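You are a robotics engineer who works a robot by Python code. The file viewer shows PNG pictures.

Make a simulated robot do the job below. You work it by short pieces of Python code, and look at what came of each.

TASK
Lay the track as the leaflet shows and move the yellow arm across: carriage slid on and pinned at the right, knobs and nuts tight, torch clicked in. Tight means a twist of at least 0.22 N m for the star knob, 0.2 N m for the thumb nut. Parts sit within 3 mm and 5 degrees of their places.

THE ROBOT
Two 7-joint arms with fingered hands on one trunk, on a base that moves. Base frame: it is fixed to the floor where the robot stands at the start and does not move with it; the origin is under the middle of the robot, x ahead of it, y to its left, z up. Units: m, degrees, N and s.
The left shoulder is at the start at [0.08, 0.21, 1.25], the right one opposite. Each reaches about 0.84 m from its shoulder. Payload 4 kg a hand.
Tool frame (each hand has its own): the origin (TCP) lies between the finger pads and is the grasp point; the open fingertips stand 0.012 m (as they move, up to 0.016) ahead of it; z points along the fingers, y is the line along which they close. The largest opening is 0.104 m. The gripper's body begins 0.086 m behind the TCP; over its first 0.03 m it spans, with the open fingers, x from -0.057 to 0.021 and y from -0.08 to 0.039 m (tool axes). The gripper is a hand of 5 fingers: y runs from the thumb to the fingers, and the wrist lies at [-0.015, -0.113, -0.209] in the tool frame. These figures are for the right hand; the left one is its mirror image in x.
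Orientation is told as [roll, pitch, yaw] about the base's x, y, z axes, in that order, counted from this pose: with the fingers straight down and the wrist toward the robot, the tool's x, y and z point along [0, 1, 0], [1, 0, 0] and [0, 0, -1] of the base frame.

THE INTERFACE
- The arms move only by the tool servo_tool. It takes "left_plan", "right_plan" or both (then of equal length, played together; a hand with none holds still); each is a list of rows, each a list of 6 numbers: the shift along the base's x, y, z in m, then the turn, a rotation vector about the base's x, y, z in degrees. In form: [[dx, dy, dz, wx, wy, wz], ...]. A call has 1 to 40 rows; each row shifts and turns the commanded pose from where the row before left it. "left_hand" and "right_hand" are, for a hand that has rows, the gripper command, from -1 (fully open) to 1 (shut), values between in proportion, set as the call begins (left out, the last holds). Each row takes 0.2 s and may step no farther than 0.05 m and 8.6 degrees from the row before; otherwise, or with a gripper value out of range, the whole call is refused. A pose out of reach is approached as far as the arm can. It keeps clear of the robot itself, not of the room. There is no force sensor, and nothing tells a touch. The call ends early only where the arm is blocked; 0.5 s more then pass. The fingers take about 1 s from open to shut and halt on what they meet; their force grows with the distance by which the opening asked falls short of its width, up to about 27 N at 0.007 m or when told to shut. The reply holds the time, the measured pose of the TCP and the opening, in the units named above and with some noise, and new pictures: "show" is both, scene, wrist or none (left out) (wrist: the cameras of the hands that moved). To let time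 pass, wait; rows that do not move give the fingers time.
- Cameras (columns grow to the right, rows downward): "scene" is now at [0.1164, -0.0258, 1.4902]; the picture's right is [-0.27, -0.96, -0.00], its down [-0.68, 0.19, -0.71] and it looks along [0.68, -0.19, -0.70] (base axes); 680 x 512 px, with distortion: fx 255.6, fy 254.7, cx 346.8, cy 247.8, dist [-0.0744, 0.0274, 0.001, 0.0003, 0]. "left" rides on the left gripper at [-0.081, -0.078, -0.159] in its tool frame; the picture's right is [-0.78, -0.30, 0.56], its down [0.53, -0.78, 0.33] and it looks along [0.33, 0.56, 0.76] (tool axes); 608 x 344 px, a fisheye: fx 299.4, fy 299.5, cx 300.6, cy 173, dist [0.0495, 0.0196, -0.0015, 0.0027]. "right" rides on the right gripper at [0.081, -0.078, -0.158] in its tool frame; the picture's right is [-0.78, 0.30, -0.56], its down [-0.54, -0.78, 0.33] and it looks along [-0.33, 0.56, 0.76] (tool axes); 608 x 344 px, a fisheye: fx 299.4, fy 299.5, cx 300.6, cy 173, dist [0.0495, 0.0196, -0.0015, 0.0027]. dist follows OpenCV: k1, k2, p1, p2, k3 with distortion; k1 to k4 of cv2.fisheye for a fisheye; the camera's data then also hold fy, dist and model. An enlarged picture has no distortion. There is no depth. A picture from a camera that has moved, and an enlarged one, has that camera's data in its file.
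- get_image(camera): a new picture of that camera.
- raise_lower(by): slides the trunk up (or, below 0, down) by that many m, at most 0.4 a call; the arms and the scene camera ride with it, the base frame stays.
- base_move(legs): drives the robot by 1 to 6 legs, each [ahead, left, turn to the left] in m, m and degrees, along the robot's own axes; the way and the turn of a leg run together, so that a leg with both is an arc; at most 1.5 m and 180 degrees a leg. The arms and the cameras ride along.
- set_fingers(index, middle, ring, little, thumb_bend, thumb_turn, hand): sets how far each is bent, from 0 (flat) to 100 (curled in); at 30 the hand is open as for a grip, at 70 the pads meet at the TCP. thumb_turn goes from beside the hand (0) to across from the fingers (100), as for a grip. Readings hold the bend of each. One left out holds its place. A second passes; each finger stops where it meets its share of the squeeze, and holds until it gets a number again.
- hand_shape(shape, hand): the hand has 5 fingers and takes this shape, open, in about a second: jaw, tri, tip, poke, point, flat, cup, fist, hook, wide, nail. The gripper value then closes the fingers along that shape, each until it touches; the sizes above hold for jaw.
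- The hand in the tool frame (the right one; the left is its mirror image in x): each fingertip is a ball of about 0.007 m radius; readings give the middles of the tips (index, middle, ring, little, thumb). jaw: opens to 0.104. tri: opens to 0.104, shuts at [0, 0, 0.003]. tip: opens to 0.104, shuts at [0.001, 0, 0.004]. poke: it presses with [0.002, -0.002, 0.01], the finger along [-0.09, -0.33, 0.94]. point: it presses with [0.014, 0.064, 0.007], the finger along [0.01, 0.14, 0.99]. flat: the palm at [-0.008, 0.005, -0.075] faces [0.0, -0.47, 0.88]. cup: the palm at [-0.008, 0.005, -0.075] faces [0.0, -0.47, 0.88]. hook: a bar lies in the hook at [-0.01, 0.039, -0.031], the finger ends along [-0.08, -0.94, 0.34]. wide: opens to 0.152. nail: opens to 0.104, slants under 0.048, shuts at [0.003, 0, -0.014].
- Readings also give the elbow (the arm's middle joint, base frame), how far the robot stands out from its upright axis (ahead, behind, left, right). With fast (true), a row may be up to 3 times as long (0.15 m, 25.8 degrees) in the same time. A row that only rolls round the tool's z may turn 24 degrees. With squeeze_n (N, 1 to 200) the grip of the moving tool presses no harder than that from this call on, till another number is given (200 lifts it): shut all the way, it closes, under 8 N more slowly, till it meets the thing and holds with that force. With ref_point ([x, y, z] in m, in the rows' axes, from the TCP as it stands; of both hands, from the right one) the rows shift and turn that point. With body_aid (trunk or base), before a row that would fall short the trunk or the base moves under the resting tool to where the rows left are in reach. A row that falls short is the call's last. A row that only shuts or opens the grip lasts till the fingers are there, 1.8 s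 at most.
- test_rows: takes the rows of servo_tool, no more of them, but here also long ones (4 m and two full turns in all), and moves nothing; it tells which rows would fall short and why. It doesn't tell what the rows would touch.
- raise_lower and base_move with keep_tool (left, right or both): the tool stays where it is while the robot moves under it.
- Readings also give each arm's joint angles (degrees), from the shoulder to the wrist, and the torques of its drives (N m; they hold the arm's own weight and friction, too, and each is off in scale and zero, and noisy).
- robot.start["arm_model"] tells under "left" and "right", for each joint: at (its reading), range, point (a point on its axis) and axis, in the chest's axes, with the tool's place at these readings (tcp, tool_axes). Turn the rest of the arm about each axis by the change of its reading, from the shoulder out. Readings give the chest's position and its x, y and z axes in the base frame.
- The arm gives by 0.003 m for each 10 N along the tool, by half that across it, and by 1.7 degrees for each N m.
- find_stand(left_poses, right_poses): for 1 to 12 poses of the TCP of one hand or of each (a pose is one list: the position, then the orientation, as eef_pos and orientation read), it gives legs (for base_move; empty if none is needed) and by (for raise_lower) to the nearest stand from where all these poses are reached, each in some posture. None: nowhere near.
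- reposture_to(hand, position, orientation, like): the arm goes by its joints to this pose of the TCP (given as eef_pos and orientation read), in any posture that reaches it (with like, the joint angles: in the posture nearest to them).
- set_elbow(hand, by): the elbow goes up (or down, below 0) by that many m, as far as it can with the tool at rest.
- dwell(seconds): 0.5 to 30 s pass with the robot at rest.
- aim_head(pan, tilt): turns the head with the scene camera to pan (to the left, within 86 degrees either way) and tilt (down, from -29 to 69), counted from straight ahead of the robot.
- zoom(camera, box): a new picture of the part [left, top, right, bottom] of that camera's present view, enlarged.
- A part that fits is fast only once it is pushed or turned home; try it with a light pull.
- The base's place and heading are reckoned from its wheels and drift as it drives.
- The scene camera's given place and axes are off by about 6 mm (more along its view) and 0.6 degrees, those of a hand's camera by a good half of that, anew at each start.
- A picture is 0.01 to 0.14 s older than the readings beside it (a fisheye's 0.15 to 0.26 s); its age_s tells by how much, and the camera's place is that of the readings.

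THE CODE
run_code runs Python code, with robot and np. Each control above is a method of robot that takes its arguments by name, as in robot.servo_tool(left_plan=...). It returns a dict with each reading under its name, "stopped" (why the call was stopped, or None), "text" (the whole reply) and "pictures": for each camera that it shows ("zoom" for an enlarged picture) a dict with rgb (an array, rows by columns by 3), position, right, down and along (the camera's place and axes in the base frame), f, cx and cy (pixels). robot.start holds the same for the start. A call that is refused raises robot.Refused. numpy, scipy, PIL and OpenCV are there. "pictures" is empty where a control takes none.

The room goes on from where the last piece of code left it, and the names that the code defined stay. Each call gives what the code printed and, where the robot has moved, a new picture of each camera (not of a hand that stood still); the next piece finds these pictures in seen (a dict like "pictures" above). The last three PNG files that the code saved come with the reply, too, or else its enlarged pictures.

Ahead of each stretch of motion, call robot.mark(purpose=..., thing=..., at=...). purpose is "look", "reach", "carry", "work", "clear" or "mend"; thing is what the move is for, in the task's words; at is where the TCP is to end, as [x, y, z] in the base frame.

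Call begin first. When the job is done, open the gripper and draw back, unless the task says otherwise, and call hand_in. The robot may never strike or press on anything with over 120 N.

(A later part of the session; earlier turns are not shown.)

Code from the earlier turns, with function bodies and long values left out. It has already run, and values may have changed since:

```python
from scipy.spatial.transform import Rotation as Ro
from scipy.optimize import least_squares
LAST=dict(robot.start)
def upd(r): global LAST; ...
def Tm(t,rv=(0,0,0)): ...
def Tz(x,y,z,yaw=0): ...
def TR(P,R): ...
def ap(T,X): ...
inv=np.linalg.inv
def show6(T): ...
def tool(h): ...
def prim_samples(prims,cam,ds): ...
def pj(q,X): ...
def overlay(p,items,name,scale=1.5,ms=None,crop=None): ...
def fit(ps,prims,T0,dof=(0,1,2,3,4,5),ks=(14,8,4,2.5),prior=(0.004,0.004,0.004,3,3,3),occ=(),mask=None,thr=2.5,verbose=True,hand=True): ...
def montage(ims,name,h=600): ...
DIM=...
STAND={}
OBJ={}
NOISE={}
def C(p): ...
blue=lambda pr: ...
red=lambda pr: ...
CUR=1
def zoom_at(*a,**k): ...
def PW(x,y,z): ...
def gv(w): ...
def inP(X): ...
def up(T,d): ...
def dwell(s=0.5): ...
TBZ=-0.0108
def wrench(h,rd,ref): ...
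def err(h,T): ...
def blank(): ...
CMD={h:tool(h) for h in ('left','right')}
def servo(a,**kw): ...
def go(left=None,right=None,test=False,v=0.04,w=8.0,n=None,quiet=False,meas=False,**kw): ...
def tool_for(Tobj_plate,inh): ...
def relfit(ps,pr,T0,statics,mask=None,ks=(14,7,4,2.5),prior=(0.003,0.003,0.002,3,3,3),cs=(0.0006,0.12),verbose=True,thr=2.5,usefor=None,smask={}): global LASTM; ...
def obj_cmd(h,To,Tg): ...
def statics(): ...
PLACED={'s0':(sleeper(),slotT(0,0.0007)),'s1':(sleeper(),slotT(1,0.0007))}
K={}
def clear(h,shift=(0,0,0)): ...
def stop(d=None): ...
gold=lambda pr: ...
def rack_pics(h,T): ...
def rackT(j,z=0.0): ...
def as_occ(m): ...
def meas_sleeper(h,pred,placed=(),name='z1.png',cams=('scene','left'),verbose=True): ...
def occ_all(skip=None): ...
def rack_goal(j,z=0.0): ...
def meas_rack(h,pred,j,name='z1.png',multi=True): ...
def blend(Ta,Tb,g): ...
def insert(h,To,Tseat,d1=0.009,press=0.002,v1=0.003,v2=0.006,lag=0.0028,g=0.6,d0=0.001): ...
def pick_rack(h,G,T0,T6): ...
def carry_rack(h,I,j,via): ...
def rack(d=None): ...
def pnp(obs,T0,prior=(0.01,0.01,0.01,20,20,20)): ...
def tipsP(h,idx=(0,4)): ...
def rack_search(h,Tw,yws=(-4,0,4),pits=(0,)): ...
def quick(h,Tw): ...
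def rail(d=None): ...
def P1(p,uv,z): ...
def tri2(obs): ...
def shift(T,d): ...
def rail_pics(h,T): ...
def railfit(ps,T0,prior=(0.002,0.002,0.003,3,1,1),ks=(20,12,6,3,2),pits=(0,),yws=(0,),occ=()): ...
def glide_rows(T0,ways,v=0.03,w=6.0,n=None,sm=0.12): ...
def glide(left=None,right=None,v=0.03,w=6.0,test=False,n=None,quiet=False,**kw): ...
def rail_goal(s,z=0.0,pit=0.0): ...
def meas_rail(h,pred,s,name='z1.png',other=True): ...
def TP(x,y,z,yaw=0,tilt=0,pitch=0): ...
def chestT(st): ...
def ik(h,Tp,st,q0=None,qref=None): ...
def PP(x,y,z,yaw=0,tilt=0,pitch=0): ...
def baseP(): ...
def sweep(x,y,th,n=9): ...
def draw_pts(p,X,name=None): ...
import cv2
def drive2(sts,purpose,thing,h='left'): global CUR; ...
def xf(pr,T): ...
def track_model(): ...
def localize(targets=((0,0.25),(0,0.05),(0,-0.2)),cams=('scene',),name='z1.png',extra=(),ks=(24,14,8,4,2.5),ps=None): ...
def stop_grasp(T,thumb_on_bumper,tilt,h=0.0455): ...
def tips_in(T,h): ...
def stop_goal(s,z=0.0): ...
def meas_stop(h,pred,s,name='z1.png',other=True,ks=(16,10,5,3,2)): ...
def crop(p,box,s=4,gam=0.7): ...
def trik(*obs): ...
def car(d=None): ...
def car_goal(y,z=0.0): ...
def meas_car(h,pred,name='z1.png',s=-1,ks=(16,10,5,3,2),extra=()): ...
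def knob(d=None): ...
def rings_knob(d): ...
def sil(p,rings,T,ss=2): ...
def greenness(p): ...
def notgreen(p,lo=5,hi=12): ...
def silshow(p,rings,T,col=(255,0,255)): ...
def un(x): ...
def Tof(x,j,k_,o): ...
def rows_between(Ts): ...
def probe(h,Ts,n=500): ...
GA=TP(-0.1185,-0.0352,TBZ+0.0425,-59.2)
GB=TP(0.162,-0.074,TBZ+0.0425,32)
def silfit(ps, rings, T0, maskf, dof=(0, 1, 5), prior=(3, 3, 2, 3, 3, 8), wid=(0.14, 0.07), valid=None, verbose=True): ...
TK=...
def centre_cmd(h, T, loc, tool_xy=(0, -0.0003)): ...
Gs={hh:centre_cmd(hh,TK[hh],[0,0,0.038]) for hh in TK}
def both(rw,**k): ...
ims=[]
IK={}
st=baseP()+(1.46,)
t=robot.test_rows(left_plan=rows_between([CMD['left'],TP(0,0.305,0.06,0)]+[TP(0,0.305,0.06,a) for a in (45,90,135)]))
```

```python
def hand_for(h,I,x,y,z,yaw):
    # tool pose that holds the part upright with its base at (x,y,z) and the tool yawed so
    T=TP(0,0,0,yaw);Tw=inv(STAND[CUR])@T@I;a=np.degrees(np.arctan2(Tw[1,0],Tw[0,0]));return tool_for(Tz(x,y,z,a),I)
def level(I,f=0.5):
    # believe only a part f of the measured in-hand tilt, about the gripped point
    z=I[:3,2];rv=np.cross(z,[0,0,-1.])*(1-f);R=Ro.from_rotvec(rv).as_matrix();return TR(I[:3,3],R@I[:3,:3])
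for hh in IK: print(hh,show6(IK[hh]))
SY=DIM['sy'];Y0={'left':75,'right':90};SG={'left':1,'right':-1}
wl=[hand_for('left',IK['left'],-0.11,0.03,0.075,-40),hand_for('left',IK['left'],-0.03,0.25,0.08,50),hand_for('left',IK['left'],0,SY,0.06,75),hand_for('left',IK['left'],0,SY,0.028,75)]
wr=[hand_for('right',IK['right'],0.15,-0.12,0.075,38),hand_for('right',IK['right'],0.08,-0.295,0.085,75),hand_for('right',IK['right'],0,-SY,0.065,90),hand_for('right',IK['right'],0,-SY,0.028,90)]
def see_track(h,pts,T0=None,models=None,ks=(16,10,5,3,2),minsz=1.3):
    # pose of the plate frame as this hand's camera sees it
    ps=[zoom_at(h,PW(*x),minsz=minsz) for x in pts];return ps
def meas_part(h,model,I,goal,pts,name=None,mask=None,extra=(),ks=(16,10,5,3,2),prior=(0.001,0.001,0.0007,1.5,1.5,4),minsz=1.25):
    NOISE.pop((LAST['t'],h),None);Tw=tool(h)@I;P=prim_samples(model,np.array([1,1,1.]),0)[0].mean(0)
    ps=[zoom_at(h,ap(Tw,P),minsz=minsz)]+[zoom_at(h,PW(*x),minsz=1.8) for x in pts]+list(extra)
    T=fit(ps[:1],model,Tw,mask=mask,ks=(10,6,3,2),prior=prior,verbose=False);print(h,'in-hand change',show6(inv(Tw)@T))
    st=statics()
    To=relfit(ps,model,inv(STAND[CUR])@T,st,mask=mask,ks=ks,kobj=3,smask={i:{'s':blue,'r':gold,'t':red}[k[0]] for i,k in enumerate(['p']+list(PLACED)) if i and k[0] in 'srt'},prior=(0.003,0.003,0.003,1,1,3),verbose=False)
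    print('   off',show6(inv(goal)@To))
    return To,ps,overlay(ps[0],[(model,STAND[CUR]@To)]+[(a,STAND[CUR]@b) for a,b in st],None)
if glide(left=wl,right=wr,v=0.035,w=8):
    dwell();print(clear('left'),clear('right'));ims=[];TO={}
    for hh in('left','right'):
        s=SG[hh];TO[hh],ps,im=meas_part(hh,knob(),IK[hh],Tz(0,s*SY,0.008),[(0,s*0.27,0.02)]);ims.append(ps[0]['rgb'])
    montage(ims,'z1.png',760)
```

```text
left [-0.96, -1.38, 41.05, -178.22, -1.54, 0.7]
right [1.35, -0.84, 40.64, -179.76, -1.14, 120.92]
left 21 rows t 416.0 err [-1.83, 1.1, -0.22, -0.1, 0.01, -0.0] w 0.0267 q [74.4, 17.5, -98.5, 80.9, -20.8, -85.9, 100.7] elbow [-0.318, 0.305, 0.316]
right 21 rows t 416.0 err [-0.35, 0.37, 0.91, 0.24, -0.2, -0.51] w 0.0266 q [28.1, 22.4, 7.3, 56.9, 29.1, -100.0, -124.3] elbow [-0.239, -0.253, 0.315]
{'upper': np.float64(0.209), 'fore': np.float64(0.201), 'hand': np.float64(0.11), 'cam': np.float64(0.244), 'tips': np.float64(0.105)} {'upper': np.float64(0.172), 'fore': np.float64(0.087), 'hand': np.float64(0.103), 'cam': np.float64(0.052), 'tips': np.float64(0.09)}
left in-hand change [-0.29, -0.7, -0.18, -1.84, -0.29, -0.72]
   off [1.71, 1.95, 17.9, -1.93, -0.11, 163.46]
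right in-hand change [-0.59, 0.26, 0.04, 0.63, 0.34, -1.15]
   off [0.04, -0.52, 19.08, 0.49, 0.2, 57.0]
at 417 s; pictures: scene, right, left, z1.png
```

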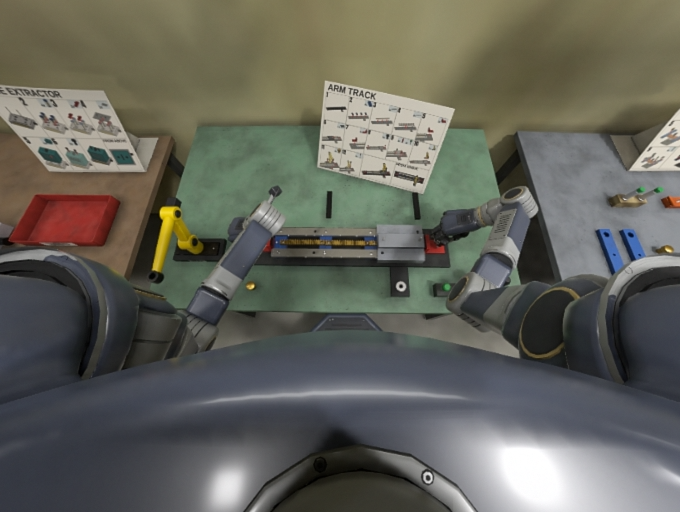

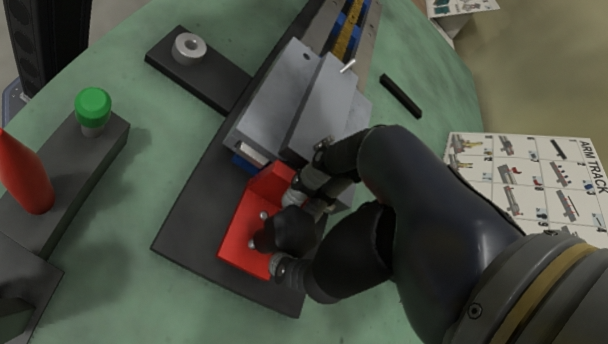

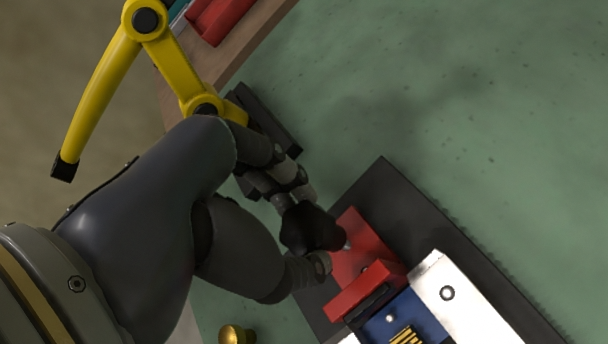

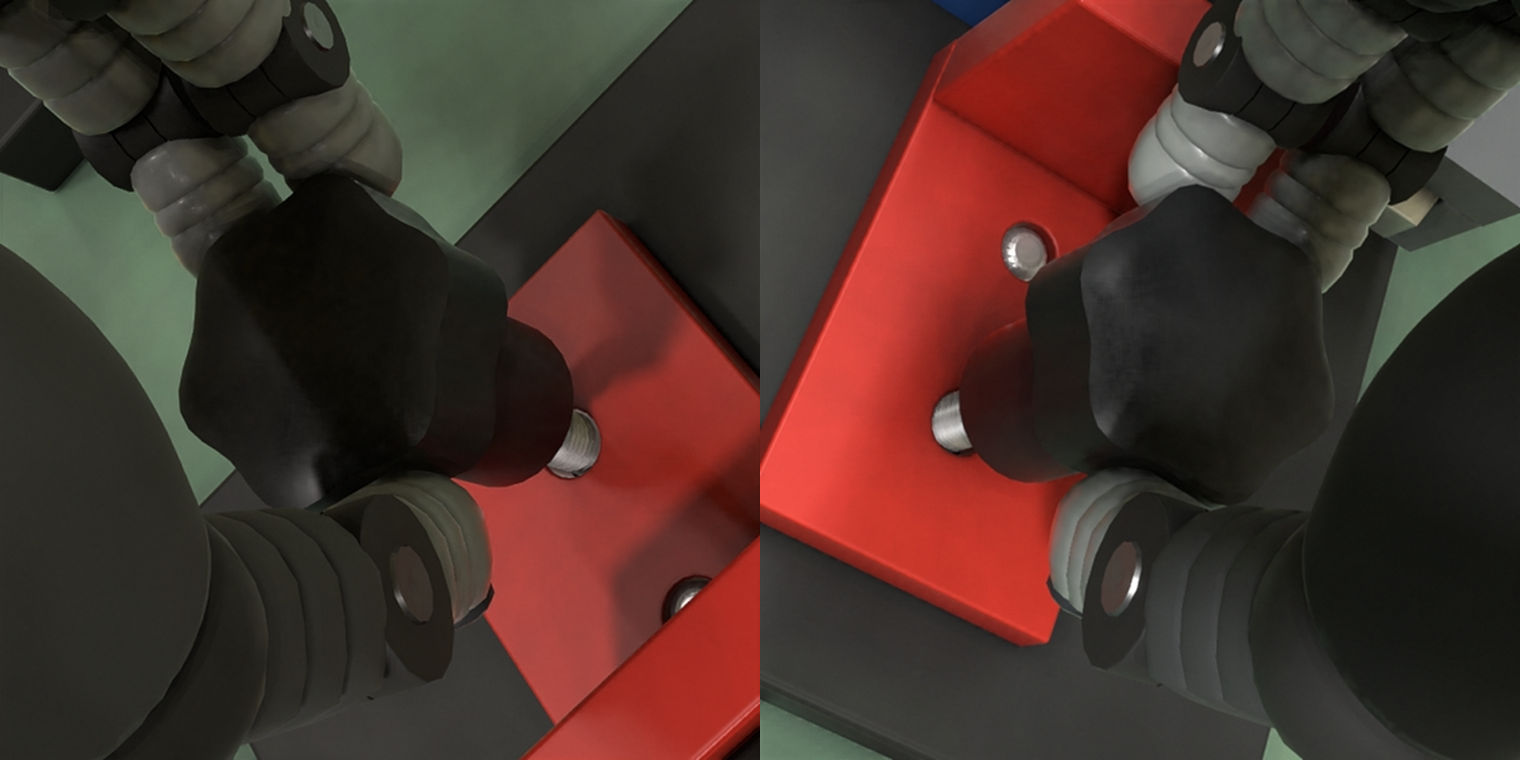

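```python
ims=[]
for hh in('left','right'):
    s=SG[hh];TO[hh],ps,im=meas_part(hh,knob(),inv(tool(hh))@STAND[CUR]@TO[hh] if False else IK[hh],Tz(0,s*SY,0.008),[(0,s*0.27,0.02),(0.03*s,s*0.31,0.0)],extra=[zoom_at('scene',PW(0,s*0.3,0.03))]);ims.append(im)
    print(show6(inv(STAND[CUR])@tool(hh)@IK[hh]))
montage(ims,'z1.png',860)
```

```text
left in-hand change [-0.29, -0.71, -0.18, -1.84, -0.28, -0.72]
   off [1.74, 2.02, 17.82, -1.9, -0.11, 163.43]
[-1.87, 306.15, 27.98, 0.1, 0.02, 164.3]
right in-hand change [-0.63, 0.26, 0.09, 0.61, 0.36, -1.18]
   off [0.07, -0.54, 18.99, 0.57, 0.18, 56.92]
[-0.02, -304.42, 29.0, -0.05, -0.31, 58.47]
at 417 s; pictures: z1.png
```

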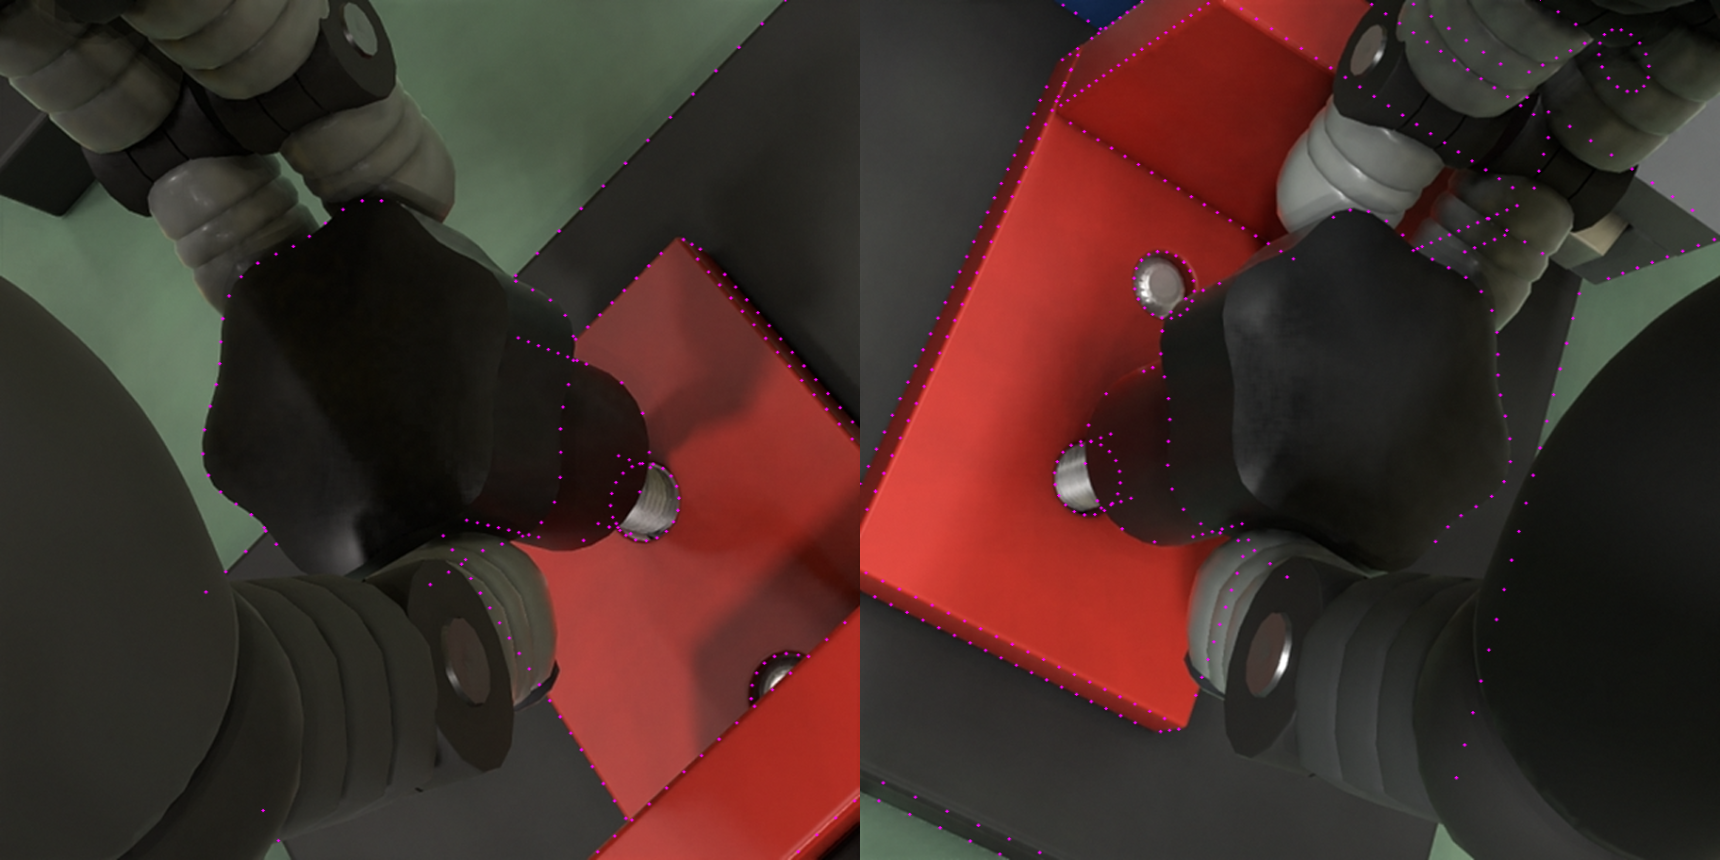

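```python
def edge_pts(p,X,Nout,k=10,chan=None,thr=4):
    # along the outward normal (given by second points), find the strongest edge
    q=C(p);U=pj(q,X);V=pj(q,Nout)-U;V/=np.linalg.norm(V,axis=1)[:,None]
    a=cv2.GaussianBlur(p['rgb'].astype(np.float32),(0,0),1.0);s=np.arange(-k,k+0.01,0.5)
    G=U[:,None]+s[None,:,None]*V[:,None];S=cv2.remap(a,G[...,0].astype(np.float32),G[...,1].astype(np.float32),cv2.INTER_LINEAR)
    g=np.linalg.norm(S[:,2:]-S[:,:-2],axis=2);i=g.argmax(1);ok=(g.max(1)>thr)&(i>0)&(i<g.shape[1]-1)
    return (U+s[1:-1][i][:,None]*V)[ok],V[ok],ok
def rim(p,T,z,r,half=75,k=12,near=True):
    c=ap(inv(T),C(p)['position']);a0=np.arctan2(c[1],c[0])+(0 if near else np.pi);th=a0+np.radians(np.linspace(-half,half,41))
    X=np.c_[r*np.cos(th),r*np.sin(th),np.full(41,z)];E,V,ok=edge_pts(p,ap(T,X),ap(T,X*[1.1,1.1,1]),k)
    X=X[ok]
    f=lambda x:((pj(C(p),ap(T@Tz(x[0]/1000,x[1]/1000,0),X))-E)*V).sum(1)
    s=least_squares(f,[0,0.],loss='soft_l1',f_scale=0.5);return s.x,np.median(abs(s.fun)),E
ims=[]
for hh in('left','right'):
    s=SG[hh];Tw=tool(hh)@IK[hh];p=zoom_at(hh,ap(Tw,[0,0,0.0]),minsz=1.0)
    Ts=fit([p],stop(),STAND[CUR]@stop_goal(s),mask=red,ks=(24,14,8,4,2),prior=(0.003,0.003,0.002,0.3,0.3,1),occ=[(Tw,[('occ',(-0.016,-0.016,0),(0.016,0.016,0.044))])])
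    x,res_,E=rim(p,Tw,0,DIM['Kr'],k=18);Tk=Tw@Tz(x[0]/1000,x[1]/1000,0);x2,res_,E=rim(p,Tk,0,DIM['Kr'],k=5);Tk=Tk@Tz(x2[0]/1000,x2[1]/1000,0)
    print(hh,x.round(2),x2.round(2),res_.round(2),'knob base relative to the stop hole (plate axes)',((Tk[:3,3]-Ts[:3,3])@STAND[CUR][:3,:3]*1000).round(2),show6(inv(STAND[CUR])@Ts))
    im=p['rgb'].copy();th=np.linspace(0,2*np.pi,60)
    for u in pj(C(p),ap(Tk,np.c_[DIM['Kr']*np.cos(th),DIM['Kr']*np.sin(th),0*th])): cv2.circle(im,(int(round(u[0])),int(round(u[1]))),1,(0,255,255),-1)
    for z in(0.0076,0.021):
        for u in pj(C(p),ap(Ts,np.c_[0.004*np.cos(th[::2]),0.004*np.sin(th[::2]),0*th[::2]+z])): cv2.circle(im,(int(round(u[0])),int(round(u[1]))),1,(255,0,255),-1)
    ims.append(im)
montage(ims,'z1.png',760)
```

```text
fit [('left', 79, 0.23)] sd [0.11, 0.04, 0.16, 0.06, 0.05, 0.06] moved [-0.03, 0.06, -0.12, 0.14, -0.11, -0.04]
left [-3.68 -0.43] [-0.29  0.15] 0.67 knob base relative to the stop hole (plate axes) [ 1.98  0.29 27.7 ] [0.06, 305.06, 0.28, 0.14, -0.11, -90.04]
fit [('right', 118, 0.13)] sd [0.06, 0.05, 0.17, 0.13, 0.11, 0.04] moved [0.23, -0.43, -1.06, -0.07, -0.13, 0.2]
right [-1.97 -0.64] [ 0.02 -0.01] 0.55 knob base relative to the stop hole (plate axes) [-0.91 -1.62 29.66] [0.43, -304.8, -0.66, -0.07, -0.13, 90.2]
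at 417 s; pictures: z1.png
```

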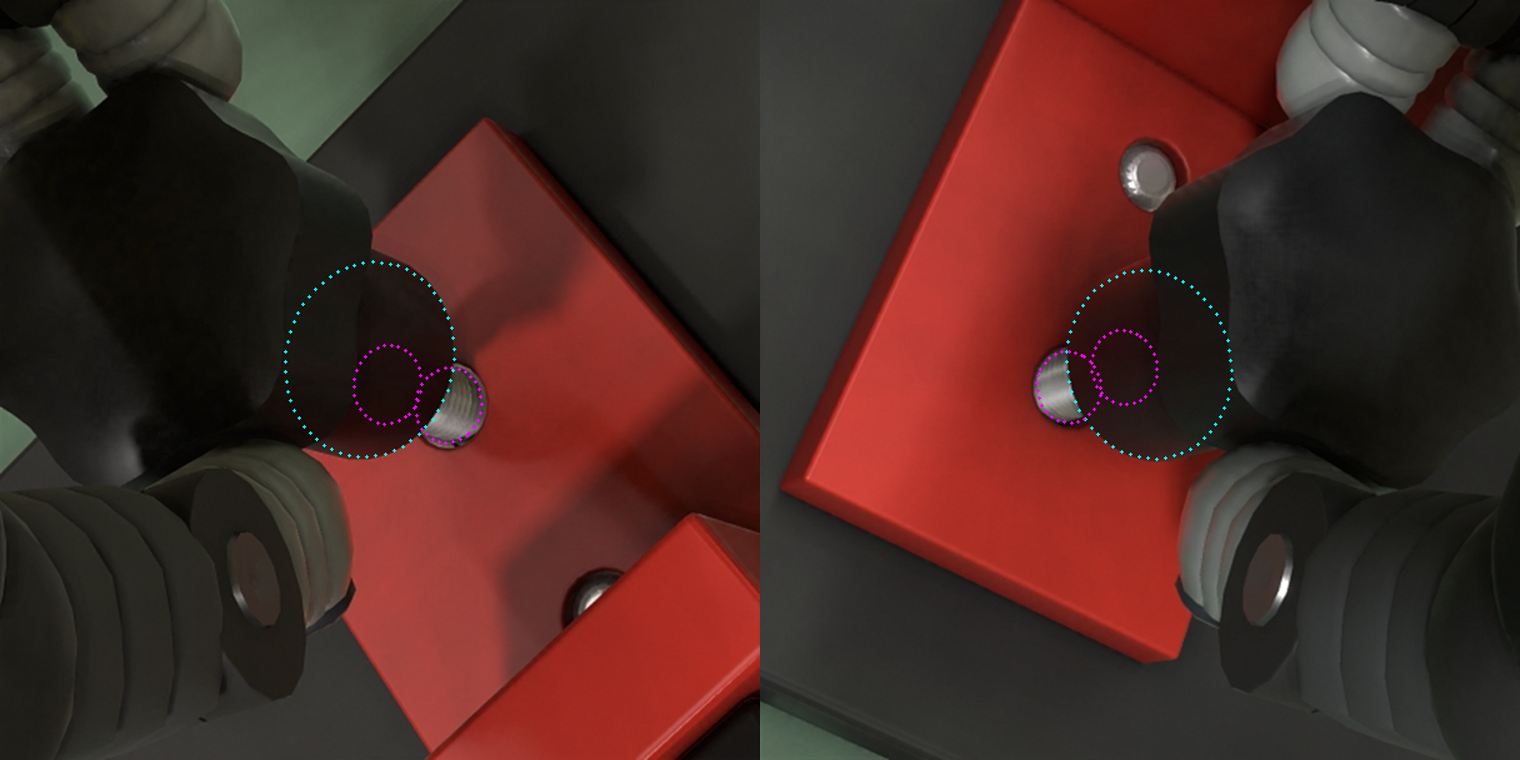

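```python
def axis_T(base,top,Rref):
    z=(top-base)/np.linalg.norm(top-base);rv=np.cross(Rref[:,2],z);return TR(base,Ro.from_rotvec(rv).as_matrix()@Rref)
def knob_inhand(hh,I,verbose=True):
    Tw=tool(hh)@I;p=zoom_at(hh,ap(Tw,[0,0,0.025]),minsz=1.25)
    head=[m for m in knob() if m[0] in('line','occ')]
    Th=fit([p],head,Tw,dof=(0,1,5),ks=(14,8,4,2),prior=(0.002,0.002,0.001,1,1,8),verbose=False)
    Tk=Tw
    for k in(20,6):
        x,res_,E=rim(p,Tk,0,DIM['Kr'],k=k);Tk=Tk@Tz(x[0]/1000,x[1]/1000,0)
    T=axis_T(Tk[:3,3],ap(Th,[0,0,0.037]),Th[:3,:3])
    s=SG[hh];Ts=fit([p],stop(),STAND[CUR]@stop_goal(s),mask=red,ks=(24,14,8,4,2),prior=(0.003,0.003,0.002,0.3,0.3,1),occ=[(Tw,[('occ',(-0.016,-0.016,0),(0.016,0.016,0.044))])],verbose=False)
    To=inv(STAND[CUR])@T;To[:3,3]=(T[:3,3]-Ts[:3,3])@STAND[CUR][:3,:3]+[0,s*SY,0.0004]
    if verbose: print(hh,'base off',((To[:3,3]-[0,s*SY,0.008])*1000).round(2),'lean (top toward x,y; deg)',np.degrees(To[:2,2]).round(2),'rim res',round(res_,2),'in hand',show6(inv(tool(hh))@T))
    im=overlay(p,[(knob(),T),(stop(),Ts)],None,scale=1);th=np.linspace(0,2*np.pi,60)
    for u in pj(C(p),ap(T,np.c_[DIM['Kr']*np.cos(th),DIM['Kr']*np.sin(th),0*th])): cv2.circle(im,(int(round(u[0])),int(round(u[1]))),1,(0,255,255),-1)
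    return inv(tool(hh))@T,To,im
ims=[]
for hh in('left','right'):
    IK[hh],TO[hh],im=knob_inhand(hh,IK[hh]);IK[hh],TO[hh],im=knob_inhand(hh,IK[hh]);ims.append(im)
montage(ims,'z1.png',760)
```

```text
left base off [ 2.05  0.08 20.32] lean (top toward x,y; deg) [-4.83 -1.84] rim res 0.46 in hand [-4.94, -1.15, 40.95, 178.22, -5.57, 4.51]
left base off [ 2.4   0.15 20.09] lean (top toward x,y; deg) [-2.28 -3.53] rim res 0.31 in hand [-5.23, -0.85, 40.91, 177.62, -2.73, 1.56]
right base off [-0.9  -1.53 21.63] lean (top toward x,y; deg) [-0.57 -0.92] rim res 0.55 in hand [1.83, -2.84, 40.6, -179.72, -0.38, 121.56]
right base off [-0.49 -1.2  20.61] lean (top toward x,y; deg) [-0.71 -0.95] rim res 0.47 in hand [1.72, -2.82, 40.6, -179.82, -0.28, 121.62]
at 417 s; pictures: z1.png
```

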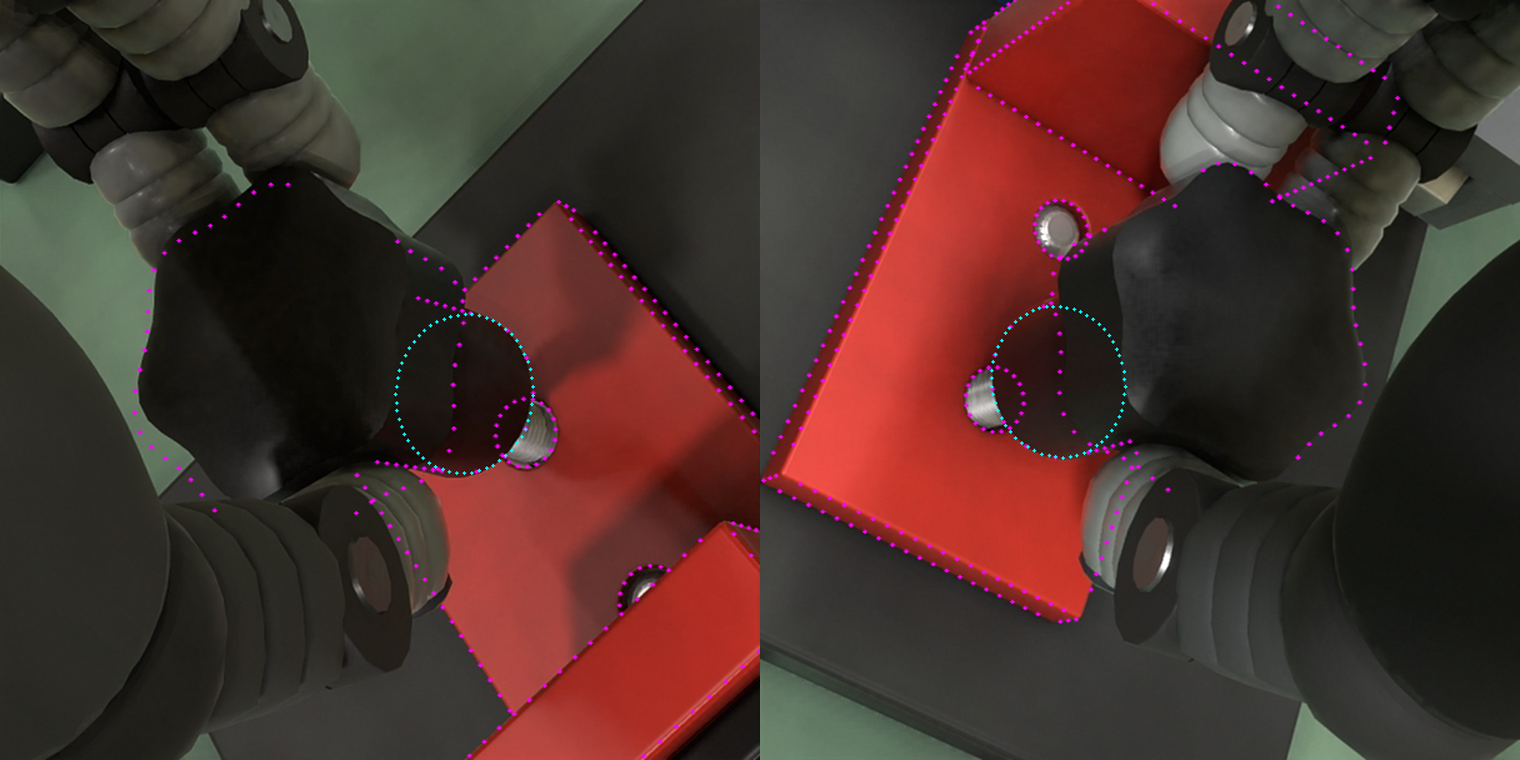

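```python
def dense(rings,step=0.0012):
    P=[]
    for a,b in zip(rings[:-1],rings[1:]):
        n=max(1,int(np.linalg.norm(a-b,axis=1).max()/step))
        for i in range(n): P.append(a+(b-a)*i/n)
    P.append(rings[-1]);P=np.array(P);P=np.concatenate([P,(P+np.roll(P,1,1))/2]);return P.reshape(-1,3)
def sil_edges(p,rings,P,T,k,inside=None,thr=6,skip=None):
    m=sil(p,rings,T);g=cv2.GaussianBlur(m,(0,0),1.5);U=pj(C(p),ap(T,P));Hh,Ww=m.shape
    ok=(U[:,0]>k+2)&(U[:,0]<Ww-k-3)&(U[:,1]>k+2)&(U[:,1]<Hh-k-3);U=U[ok];X=P[ok]
    f=lambda A,U:cv2.remap(A,U[:,None,0].astype(np.float32),U[:,None,1].astype(np.float32),cv2.INTER_LINEAR)[:,0]
    b=f(g,U)<0.62;U=U[b];X=X[b]
    _,i=np.unique(np.round(U/4).astype(int),axis=0,return_index=True);U=U[i];X=X[i]
    V=-np.c_[f(cv2.Sobel(g,cv2.CV_32F,1,0),U),f(cv2.Sobel(g,cv2.CV_32F,0,1),U)];V/=np.linalg.norm(V,axis=1)[:,None]+1e-9
    a=cv2.GaussianBlur(p['rgb'].astype(np.float32),(0,0),1.0);s=np.arange(-k-2,k+2.01,0.5)
    G=U[:,None]+s[None,:,None]*V[:,None];S=cv2.remap(a,G[...,0].astype(np.float32),G[...,1].astype(np.float32),cv2.INTER_LINEAR)
    if inside is None: gr=np.linalg.norm(S[:,4:]-S[:,:-4],axis=2)
    else: w=inside(S);gr=w[:,:-4]-w[:,4:]
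    gr=gr*np.exp(-0.5*(s[2:-2]/(1.2*k))**2);i=gr.argmax(1);ok=(gr.max(1)>thr)&(i>0)&(i<gr.shape[1]-1)
    if skip is not None: ok&=~skip(X)
    return X[ok],(U+s[2:-2][i][:,None]*V)[ok],V[ok]
def efit(ps,rings,T0,prior=(2,2,0.5,4,4,8),ks=(20,10,5,3),inside=None,pivot=(0,0,0),thr=6,skip=None,verbose=True):
    P=dense(rings);pri=np.array(prior,float);x=np.zeros(6);pv=Tm(pivot)
    Tx=lambda x:T0@pv@Tm(x[:3]/1000,np.radians(x[3:]))@inv(pv)
    for k in ks:
        M=[sil_edges(p,rings,P,Tx(x),k,inside,thr,skip) for p in ps];Q=[C(p) for p in ps]
        r_=lambda x:np.concatenate([((pj(q,ap(Tx(x),X))-E)*V).sum(1) for q,(X,E,V) in zip(Q,M) if len(X)])
        def f(x):
            r=r_(x);c=max(k/5,0.6);return np.r_[np.sign(r)*np.sqrt(np.log1p((r/c)**2))*0.7,x/pri]
        x=least_squares(f,x,x_scale=pri).x
    if verbose: print('efit',[len(m[0]) for m in M],'med',np.median(abs(r_(x))).round(2),'moved',x.round(2))
    return Tx(x)
dark=lambda S:-S.max(-1)
def knob_inhand(hh,I,verbose=True):
    Tw=tool(hh)@I;p=zoom_at(hh,ap(Tw,[0,0,0.025]),minsz=1.25)
    T=efit([p],rings_knob(DIM),Tw,pivot=(0,0,0.037),inside=dark,prior=(2,2,0.15,5,5,8))
    s=SG[hh];Ts=fit([p],stop(),STAND[CUR]@stop_goal(s),mask=red,ks=(24,14,8,4,2),prior=(0.003,0.003,0.002,0.3,0.3,1),occ=[(Tw,[('occ',(-0.016,-0.016,0),(0.016,0.016,0.044))])],verbose=False)
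    To=inv(STAND[CUR])@T;To[:3,3]=(T[:3,3]-Ts[:3,3])@STAND[CUR][:3,:3]+[0,s*SY,0.0004]
    if verbose: print(hh,'base off',((To[:3,3]-[0,s*SY,0.008])*1000).round(2),'lean (top toward x,y; deg)',np.degrees(To[:2,2]).round(2),'head in tool',(ap(inv(tool(hh))@T,[0,0,0.037])*1000).round(2))
    return inv(tool(hh))@T,To,silshow(p,rings_knob(DIM),T)
ims=[]
for hh in('left','right'):
    IK[hh],TO[hh],im=knob_inhand(hh,IK[hh]);IK[hh],TO[hh],im=knob_inhand(hh,IK[hh]);ims.append(im)
montage(ims,'z1.png',760)
```

```text
efit [113] med 0.5 moved [-1.34 -1.38 -0.11  2.23 -2.79  0.67]
left base off [ 1.95  0.18 20.13] lean (top toward x,y; deg) [ 1.02 -2.17] head in tool [-4.81 -1.    3.98]
efit [117] med 0.52 moved [ 0.08 -0.02 -0.12  0.23  0.13  0.16]
left base off [ 1.82  0.29 19.76] lean (top toward x,y; deg) [ 0.95 -1.91] head in tool [-4.73 -0.98  4.1 ]
efit [94] med 0.49 moved [ 0.16 -0.18 -0.03  0.1   0.32 -0.39]
right base off [-0.41 -1.3  20.64] lean (top toward x,y; deg) [-0.45 -0.74] head in tool [ 1.28 -2.69  3.63]
efit [95] med 0.52 moved [-0.06  0.06 -0.01  0.1  -0.17  0.12]
right base off [-0.51 -1.31 20.77] lean (top toward x,y; deg) [-0.46 -0.93] head in tool [ 1.36 -2.71  3.64]
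at 417 s; pictures: z1.png
```

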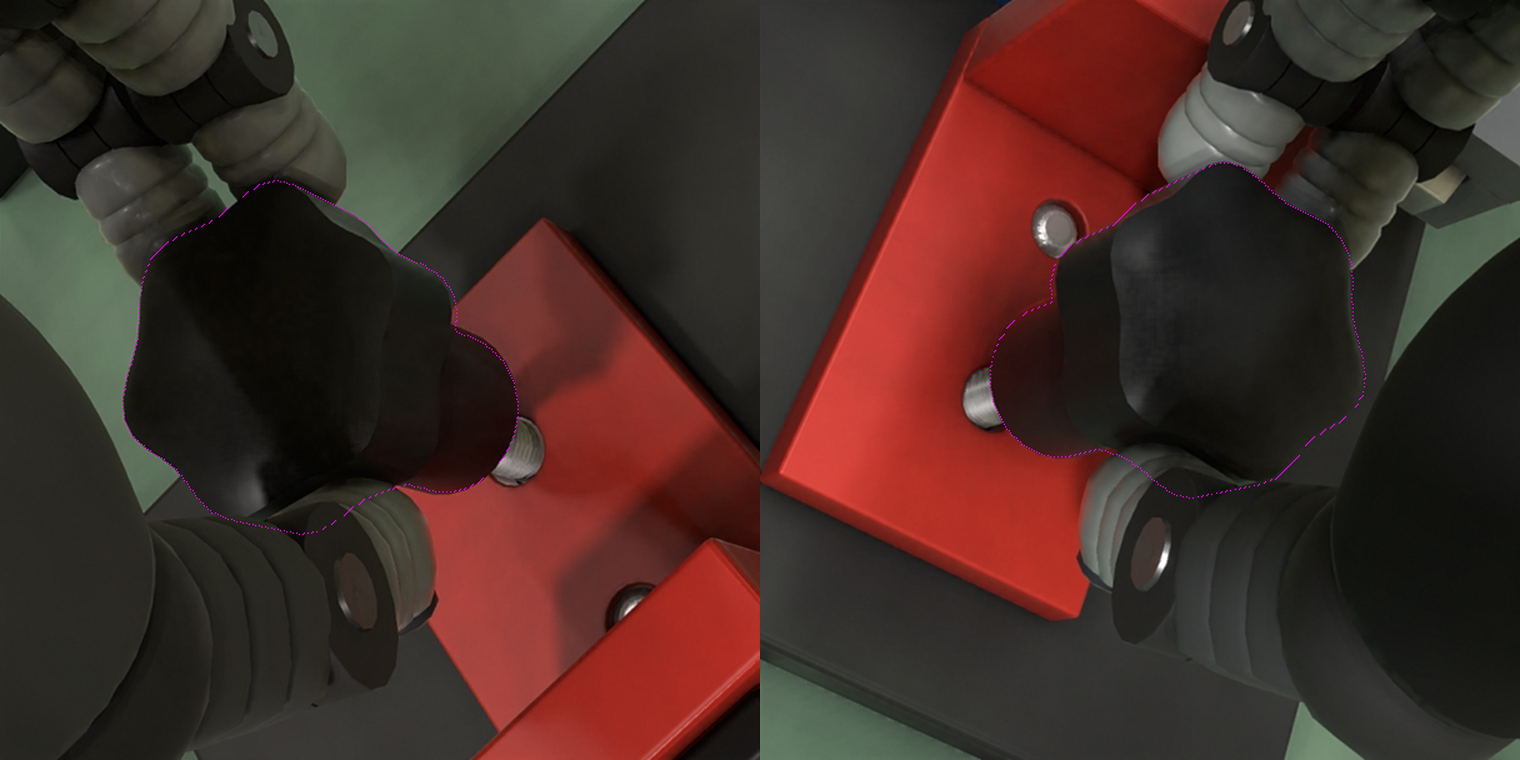

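```python
def upright(To,x,y,z,f=1.0):
    rv=np.cross(To[:3,2],[0,0,1.])*f;return TR([x,y,z],Ro.from_rotvec(rv).as_matrix()@To[:3,:3])
Ta={hh:obj_cmd(hh,TO[hh],upright(TO[hh],0,SG[hh]*SY,0.0255,0.8)) for hh in TO}
ref=LAST
go(left=Ta['left'],right=Ta['right'],v=0.0015,w=0.8);dwell()
for hh in TO: IK[hh],TO[hh],im=knob_inhand(hh,IK[hh])
off=max(np.hypot(TO[hh][0,3],TO[hh][1,3]-SG[hh]*SY) for hh in TO)
if off<0.0016:
    Ta={hh:obj_cmd(hh,TO[hh],upright(TO[hh],TO[hh][0,3]*0.2,SG[hh]*SY+(TO[hh][1,3]-SG[hh]*SY)*0.2,TO[hh][2,3]-0.0015,0.5)) for hh in TO}
    go(left=[Ta['left'],up(Ta['left'],-(TO['left'][2,3]-0.0015-0.0165))],right=[Ta['right'],up(Ta['right'],-(TO['right'][2,3]-0.0015-0.0165))],v=0.0015,w=0.8);dwell()
ims=[]
for hh in TO:
    IK[hh],TO[hh],im=knob_inhand(hh,IK[hh]);ims.append(im);print(wrench(hh,LAST,ref)[0].round(1))
montage(ims,'z1.png',600)
```

```text
left t 417.8 err [-0.46, -0.49, -1.72, -0.1, 0.46, -0.02] w 0.0267 q [77.9, 17.6, -100.8, 81.7, -19.8, -84.5, 100.3] elbow [-0.322, 0.305, 0.315]
right t 417.8 err [0.07, -0.62, 0.61, 0.09, 0.03, -0.11] w 0.0266 q [27.6, 22.6, 6.8, 56.1, 28.4, -99.2, -124.0] elbow [-0.238, -0.251, 0.313]
efit [119] med 0.87 moved [ 4.18 -1.08  0.05  2.65  0.6  -2.95]
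left base off [-0.95  0.25 15.89] lean (top toward x,y; deg) [0.85 2.33] head in tool [-0.56  0.16  4.06]
efit [112] med 0.49 moved [ 2.22  0.33  0.   -0.95  1.17  0.58]
right base off [ 1.33  0.45 14.8 ] lean (top toward x,y; deg) [-0.04  1.46] head in tool [ 0.47 -0.65  3.65]
left t 420.2 err [0.51, 1.7, -0.63, 0.08, 0.11, 0.08] w 0.0278 q [77.4, 17.0, -101.4, 79.9, -21.7, -83.5, 102.2] elbow [-0.326, 0.304, 0.312]
right t 420.2 err [-0.01, 0.21, 0.79, -0.04, 0.11, -0.0] w 0.0266 q [28.0, 22.8, 6.9, 54.4, 28.5, -98.6, -125.0] elbow [-0.235, -0.258, 0.316]
efit [109] med 0.45 moved [ 0.12  0.88  0.04 -1.38  1.14  2.2 ]
left base off [0.52 0.37 8.68] lean (top toward x,y; deg) [-1.42  0.01] head in tool [-0.38 -0.71  3.98]
[0.5 0.3 2.1]
efit [109] med 0.49 moved [ 0.03 -0.   -0.01  0.47  0.53 -0.35]
right base off [-0.38  0.17  8.41] lean (top toward x,y; deg) [0.73 1.07] head in tool [ 0.45 -0.63  3.66]
[-0.2  0.3  0.2]
at 421 s; pictures: scene, right, left, z1.png
```

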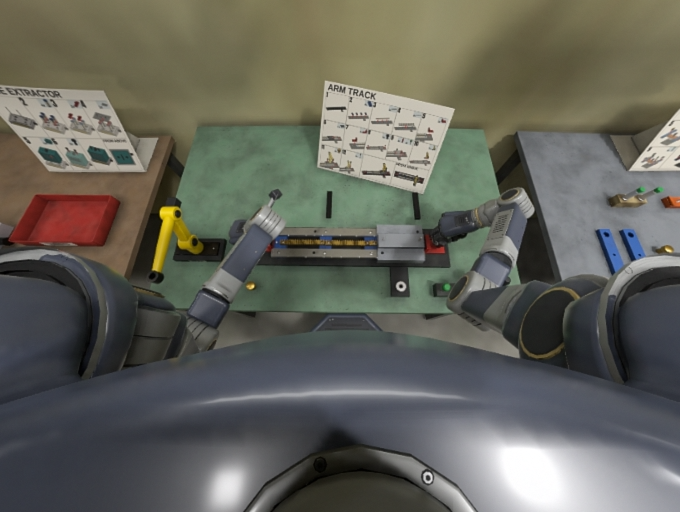

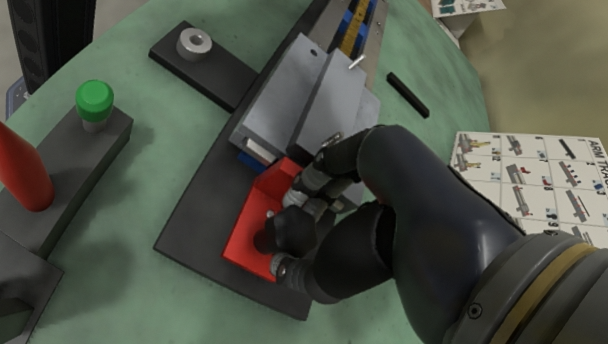

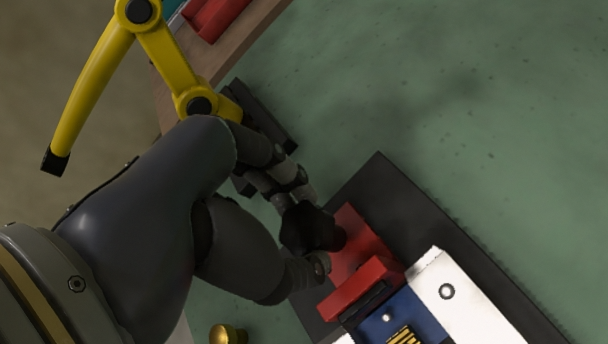

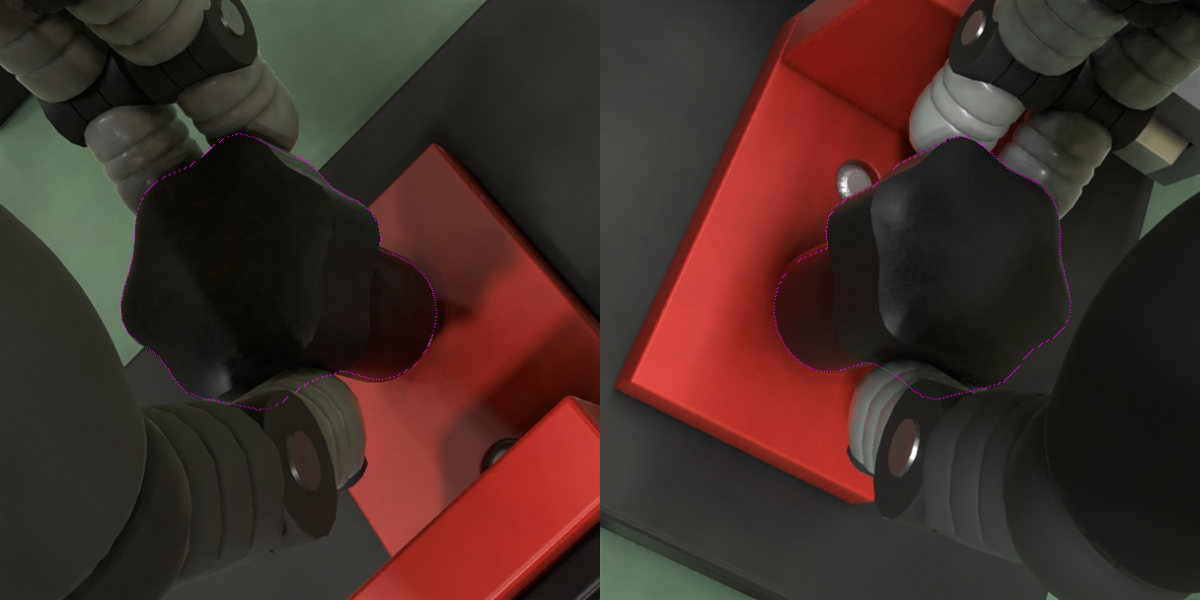

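```python
z0={hh:inP(tool(hh)[:3,3])[2] for hh in TO}
go(left=up(CMD['left'],-0.006),right=up(CMD['right'],-0.006),v=0.0015);dwell()
ims=[]
for hh in TO:
    IK[hh],TO[hh],im=knob_inhand(hh,IK[hh]);ims.append(im);print(wrench(hh,LAST,ref)[0].round(1),err(hh,CMD[hh]),round((inP(tool(hh)[:3,3])[2]-z0[hh])*1000,1))
montage(ims,'z1.png',600)
```

```text
left t 422.1 err [-0.46, 0.52, 1.37, -0.04, 0.04, -0.03] w 0.0277 q [77.2, 16.8, -101.2, 79.0, -21.8, -82.6, 102.6] elbow [-0.322, 0.302, 0.313]
right t 422.1 err [-1.06, 0.48, 2.19, -0.04, 0.01, -0.01] w 0.0276 q [28.2, 23.2, 6.8, 53.0, 28.4, -97.8, -125.6] elbow [-0.236, -0.257, 0.316]
efit [113] med 0.5 moved [ 0.19 -0.34  0.17  1.18  0.36 -0.32]
left base off [ 0.56 -0.25  4.49] lean (top toward x,y; deg) [-1.5   1.36] head in tool [-0.19 -0.37  3.83]
[ 0.3 -1.2  5. ] [-0.52  0.4   1.47 -0.04  0.04 -0.03] -4.0
efit [111] med 0.49 moved [ 0.59  0.55  0.02 -0.28  0.49  0.14]
right base off [-0.32 -0.23  3.81] lean (top toward x,y; deg) [0.65 1.63] head in tool [0.61 0.17 3.66]
[-0.4  1.2  3.8] [-1.    0.29  2.09 -0.04  0.01 -0.01] -4.7
at 423 s; pictures: scene, right, left, z1.png
```

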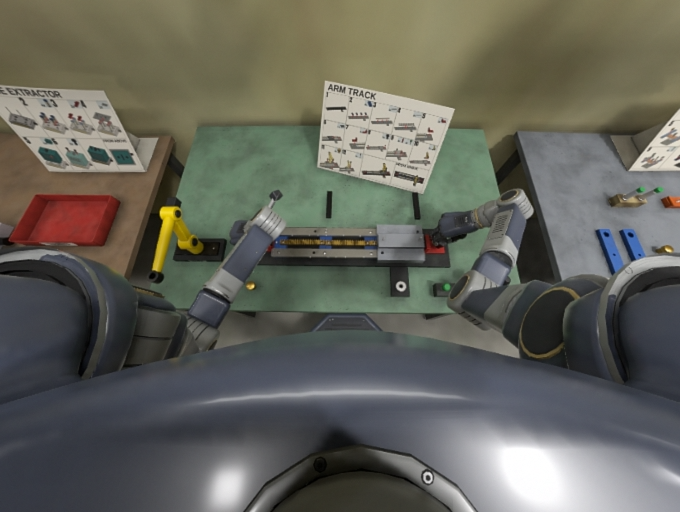

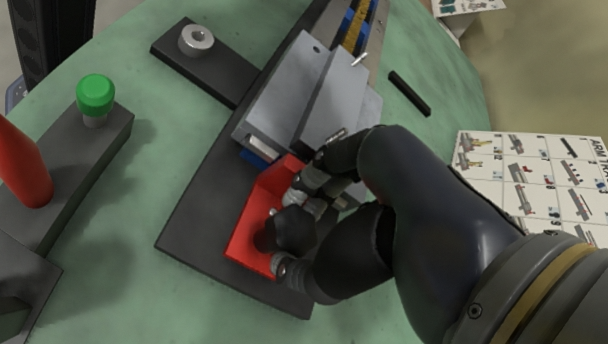

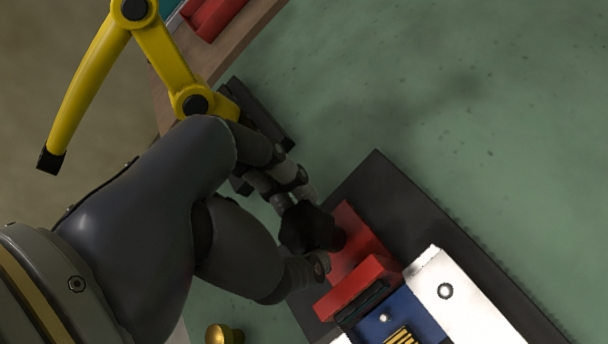

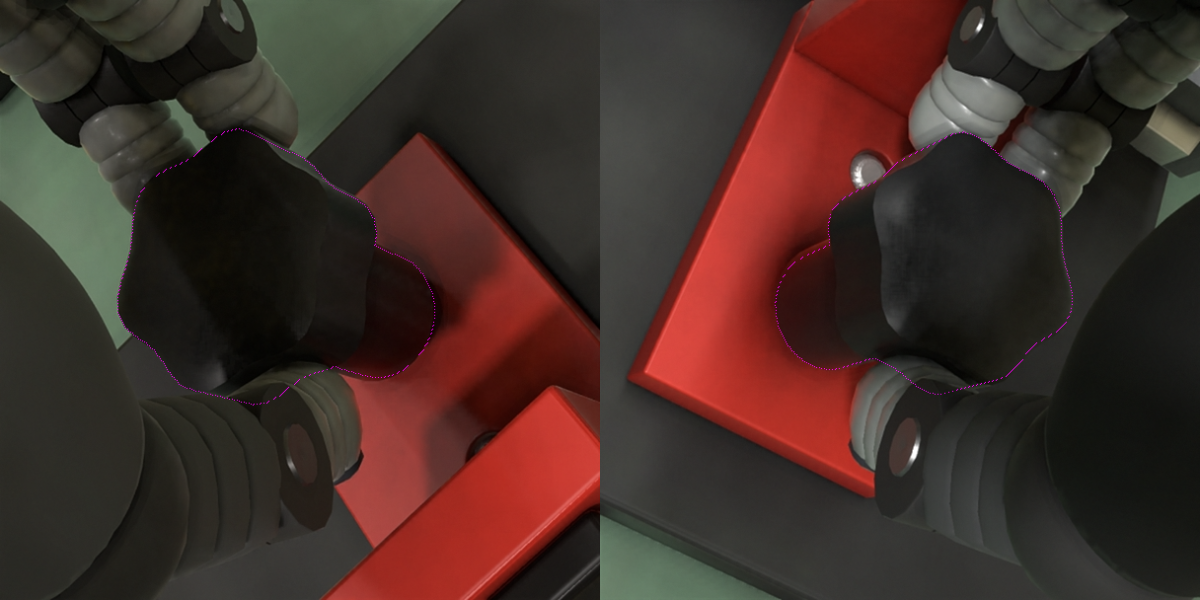

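```python
def spin(hs,deg,dz=0.0,step=8.4,**k):
    n=int(np.ceil(abs(deg)/step+(1 if abs(deg)>2*step else 0)));wt=np.ones(n)
    if abs(deg)>2*step: wt[0]=wt[-1]=0.5
    wt/=wt.sum();a={h+'_plan':[[0.,0.,float(dz*w),0.,0.,float(deg*w)] for w in wt] for h in hs}
    t=robot.test_rows(**a)
    if 'every row' not in t['text']: print(t['text'][:500]);return None
    r=servo(a,**k)
    for h in hs: print(h,'t',r['t'],'yaw',round(yaw_of(h),1),'err',err(h,CMD[h]).tolist(),'w',r[h+'_width'],'q',r[h+'_joint angles'],'tau',r[h+'_joint torques'][4:],'clear',min(clear(h).values()))
    return r
def yaw_of(h):
    y=(inv(STAND[CUR])@tool(h))[:3,1];return np.degrees(np.arctan2(y[1],y[0]))
robot.mark(purpose='work',thing='star knob',at=list(tool('left')[:3,3]))
spin(('left','right'),-90,-0.0004);dwell()
ims=[]
for hh in TO:
    IK[hh],TO[hh],im=knob_inhand(hh,IK[hh]);ims.append(im);print(clear(hh),inP(LAST[hh+'_elbow']).round(3))
montage(ims,'z1.png',600)
```

```text
left t 425.4 yaw -14.7 err [0.99, 0.92, 1.57, 0.01, -0.05, 0.27] w 0.0273 q [79.7, 61.2, -139.8, 82.8, -6.4, -12.5, 74.3] tau [-0.11, 0.03, -0.35] clear 0.096
right t 425.4 yaw -0.4 err [-0.68, -2.14, 1.79, -0.29, -0.26, -0.41] w 0.0288 q [19.3, -9.0, 6.8, 86.5, 22.8, -44.3, -37.1] tau [1.07, 0.25, 0.31] clear 0.077
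efit [115] med 0.45 moved [-0.62 -0.64  0.11 -0.18 -0.27  2.63]
left base off [-0.3  -0.11  4.77] lean (top toward x,y; deg) [1.02 1.32] head in tool [-0.83  0.26  3.72]
{'upper': np.float64(0.241), 'fore': np.float64(0.098), 'hand': np.float64(0.096), 'cam': np.float64(0.208), 'tips': np.float64(0.112)} [-0.286  0.48   0.468]
efit [130] med 0.61 moved [-0.23 -0.96  0.27  0.91  0.93  1.32]
right base off [-0.97  0.55  3.81] lean (top toward x,y; deg) [ 1.64 -1.62] head in tool [-0.1  -0.52  3.38]
{'upper': np.float64(0.291), 'fore': np.float64(0.082), 'hand': np.float64(0.077), 'cam': np.float64(0.148), 'tips': np.float64(0.088)} [-0.388 -0.186  0.309]
at 426 s; pictures: scene, right, left, z1.png
```

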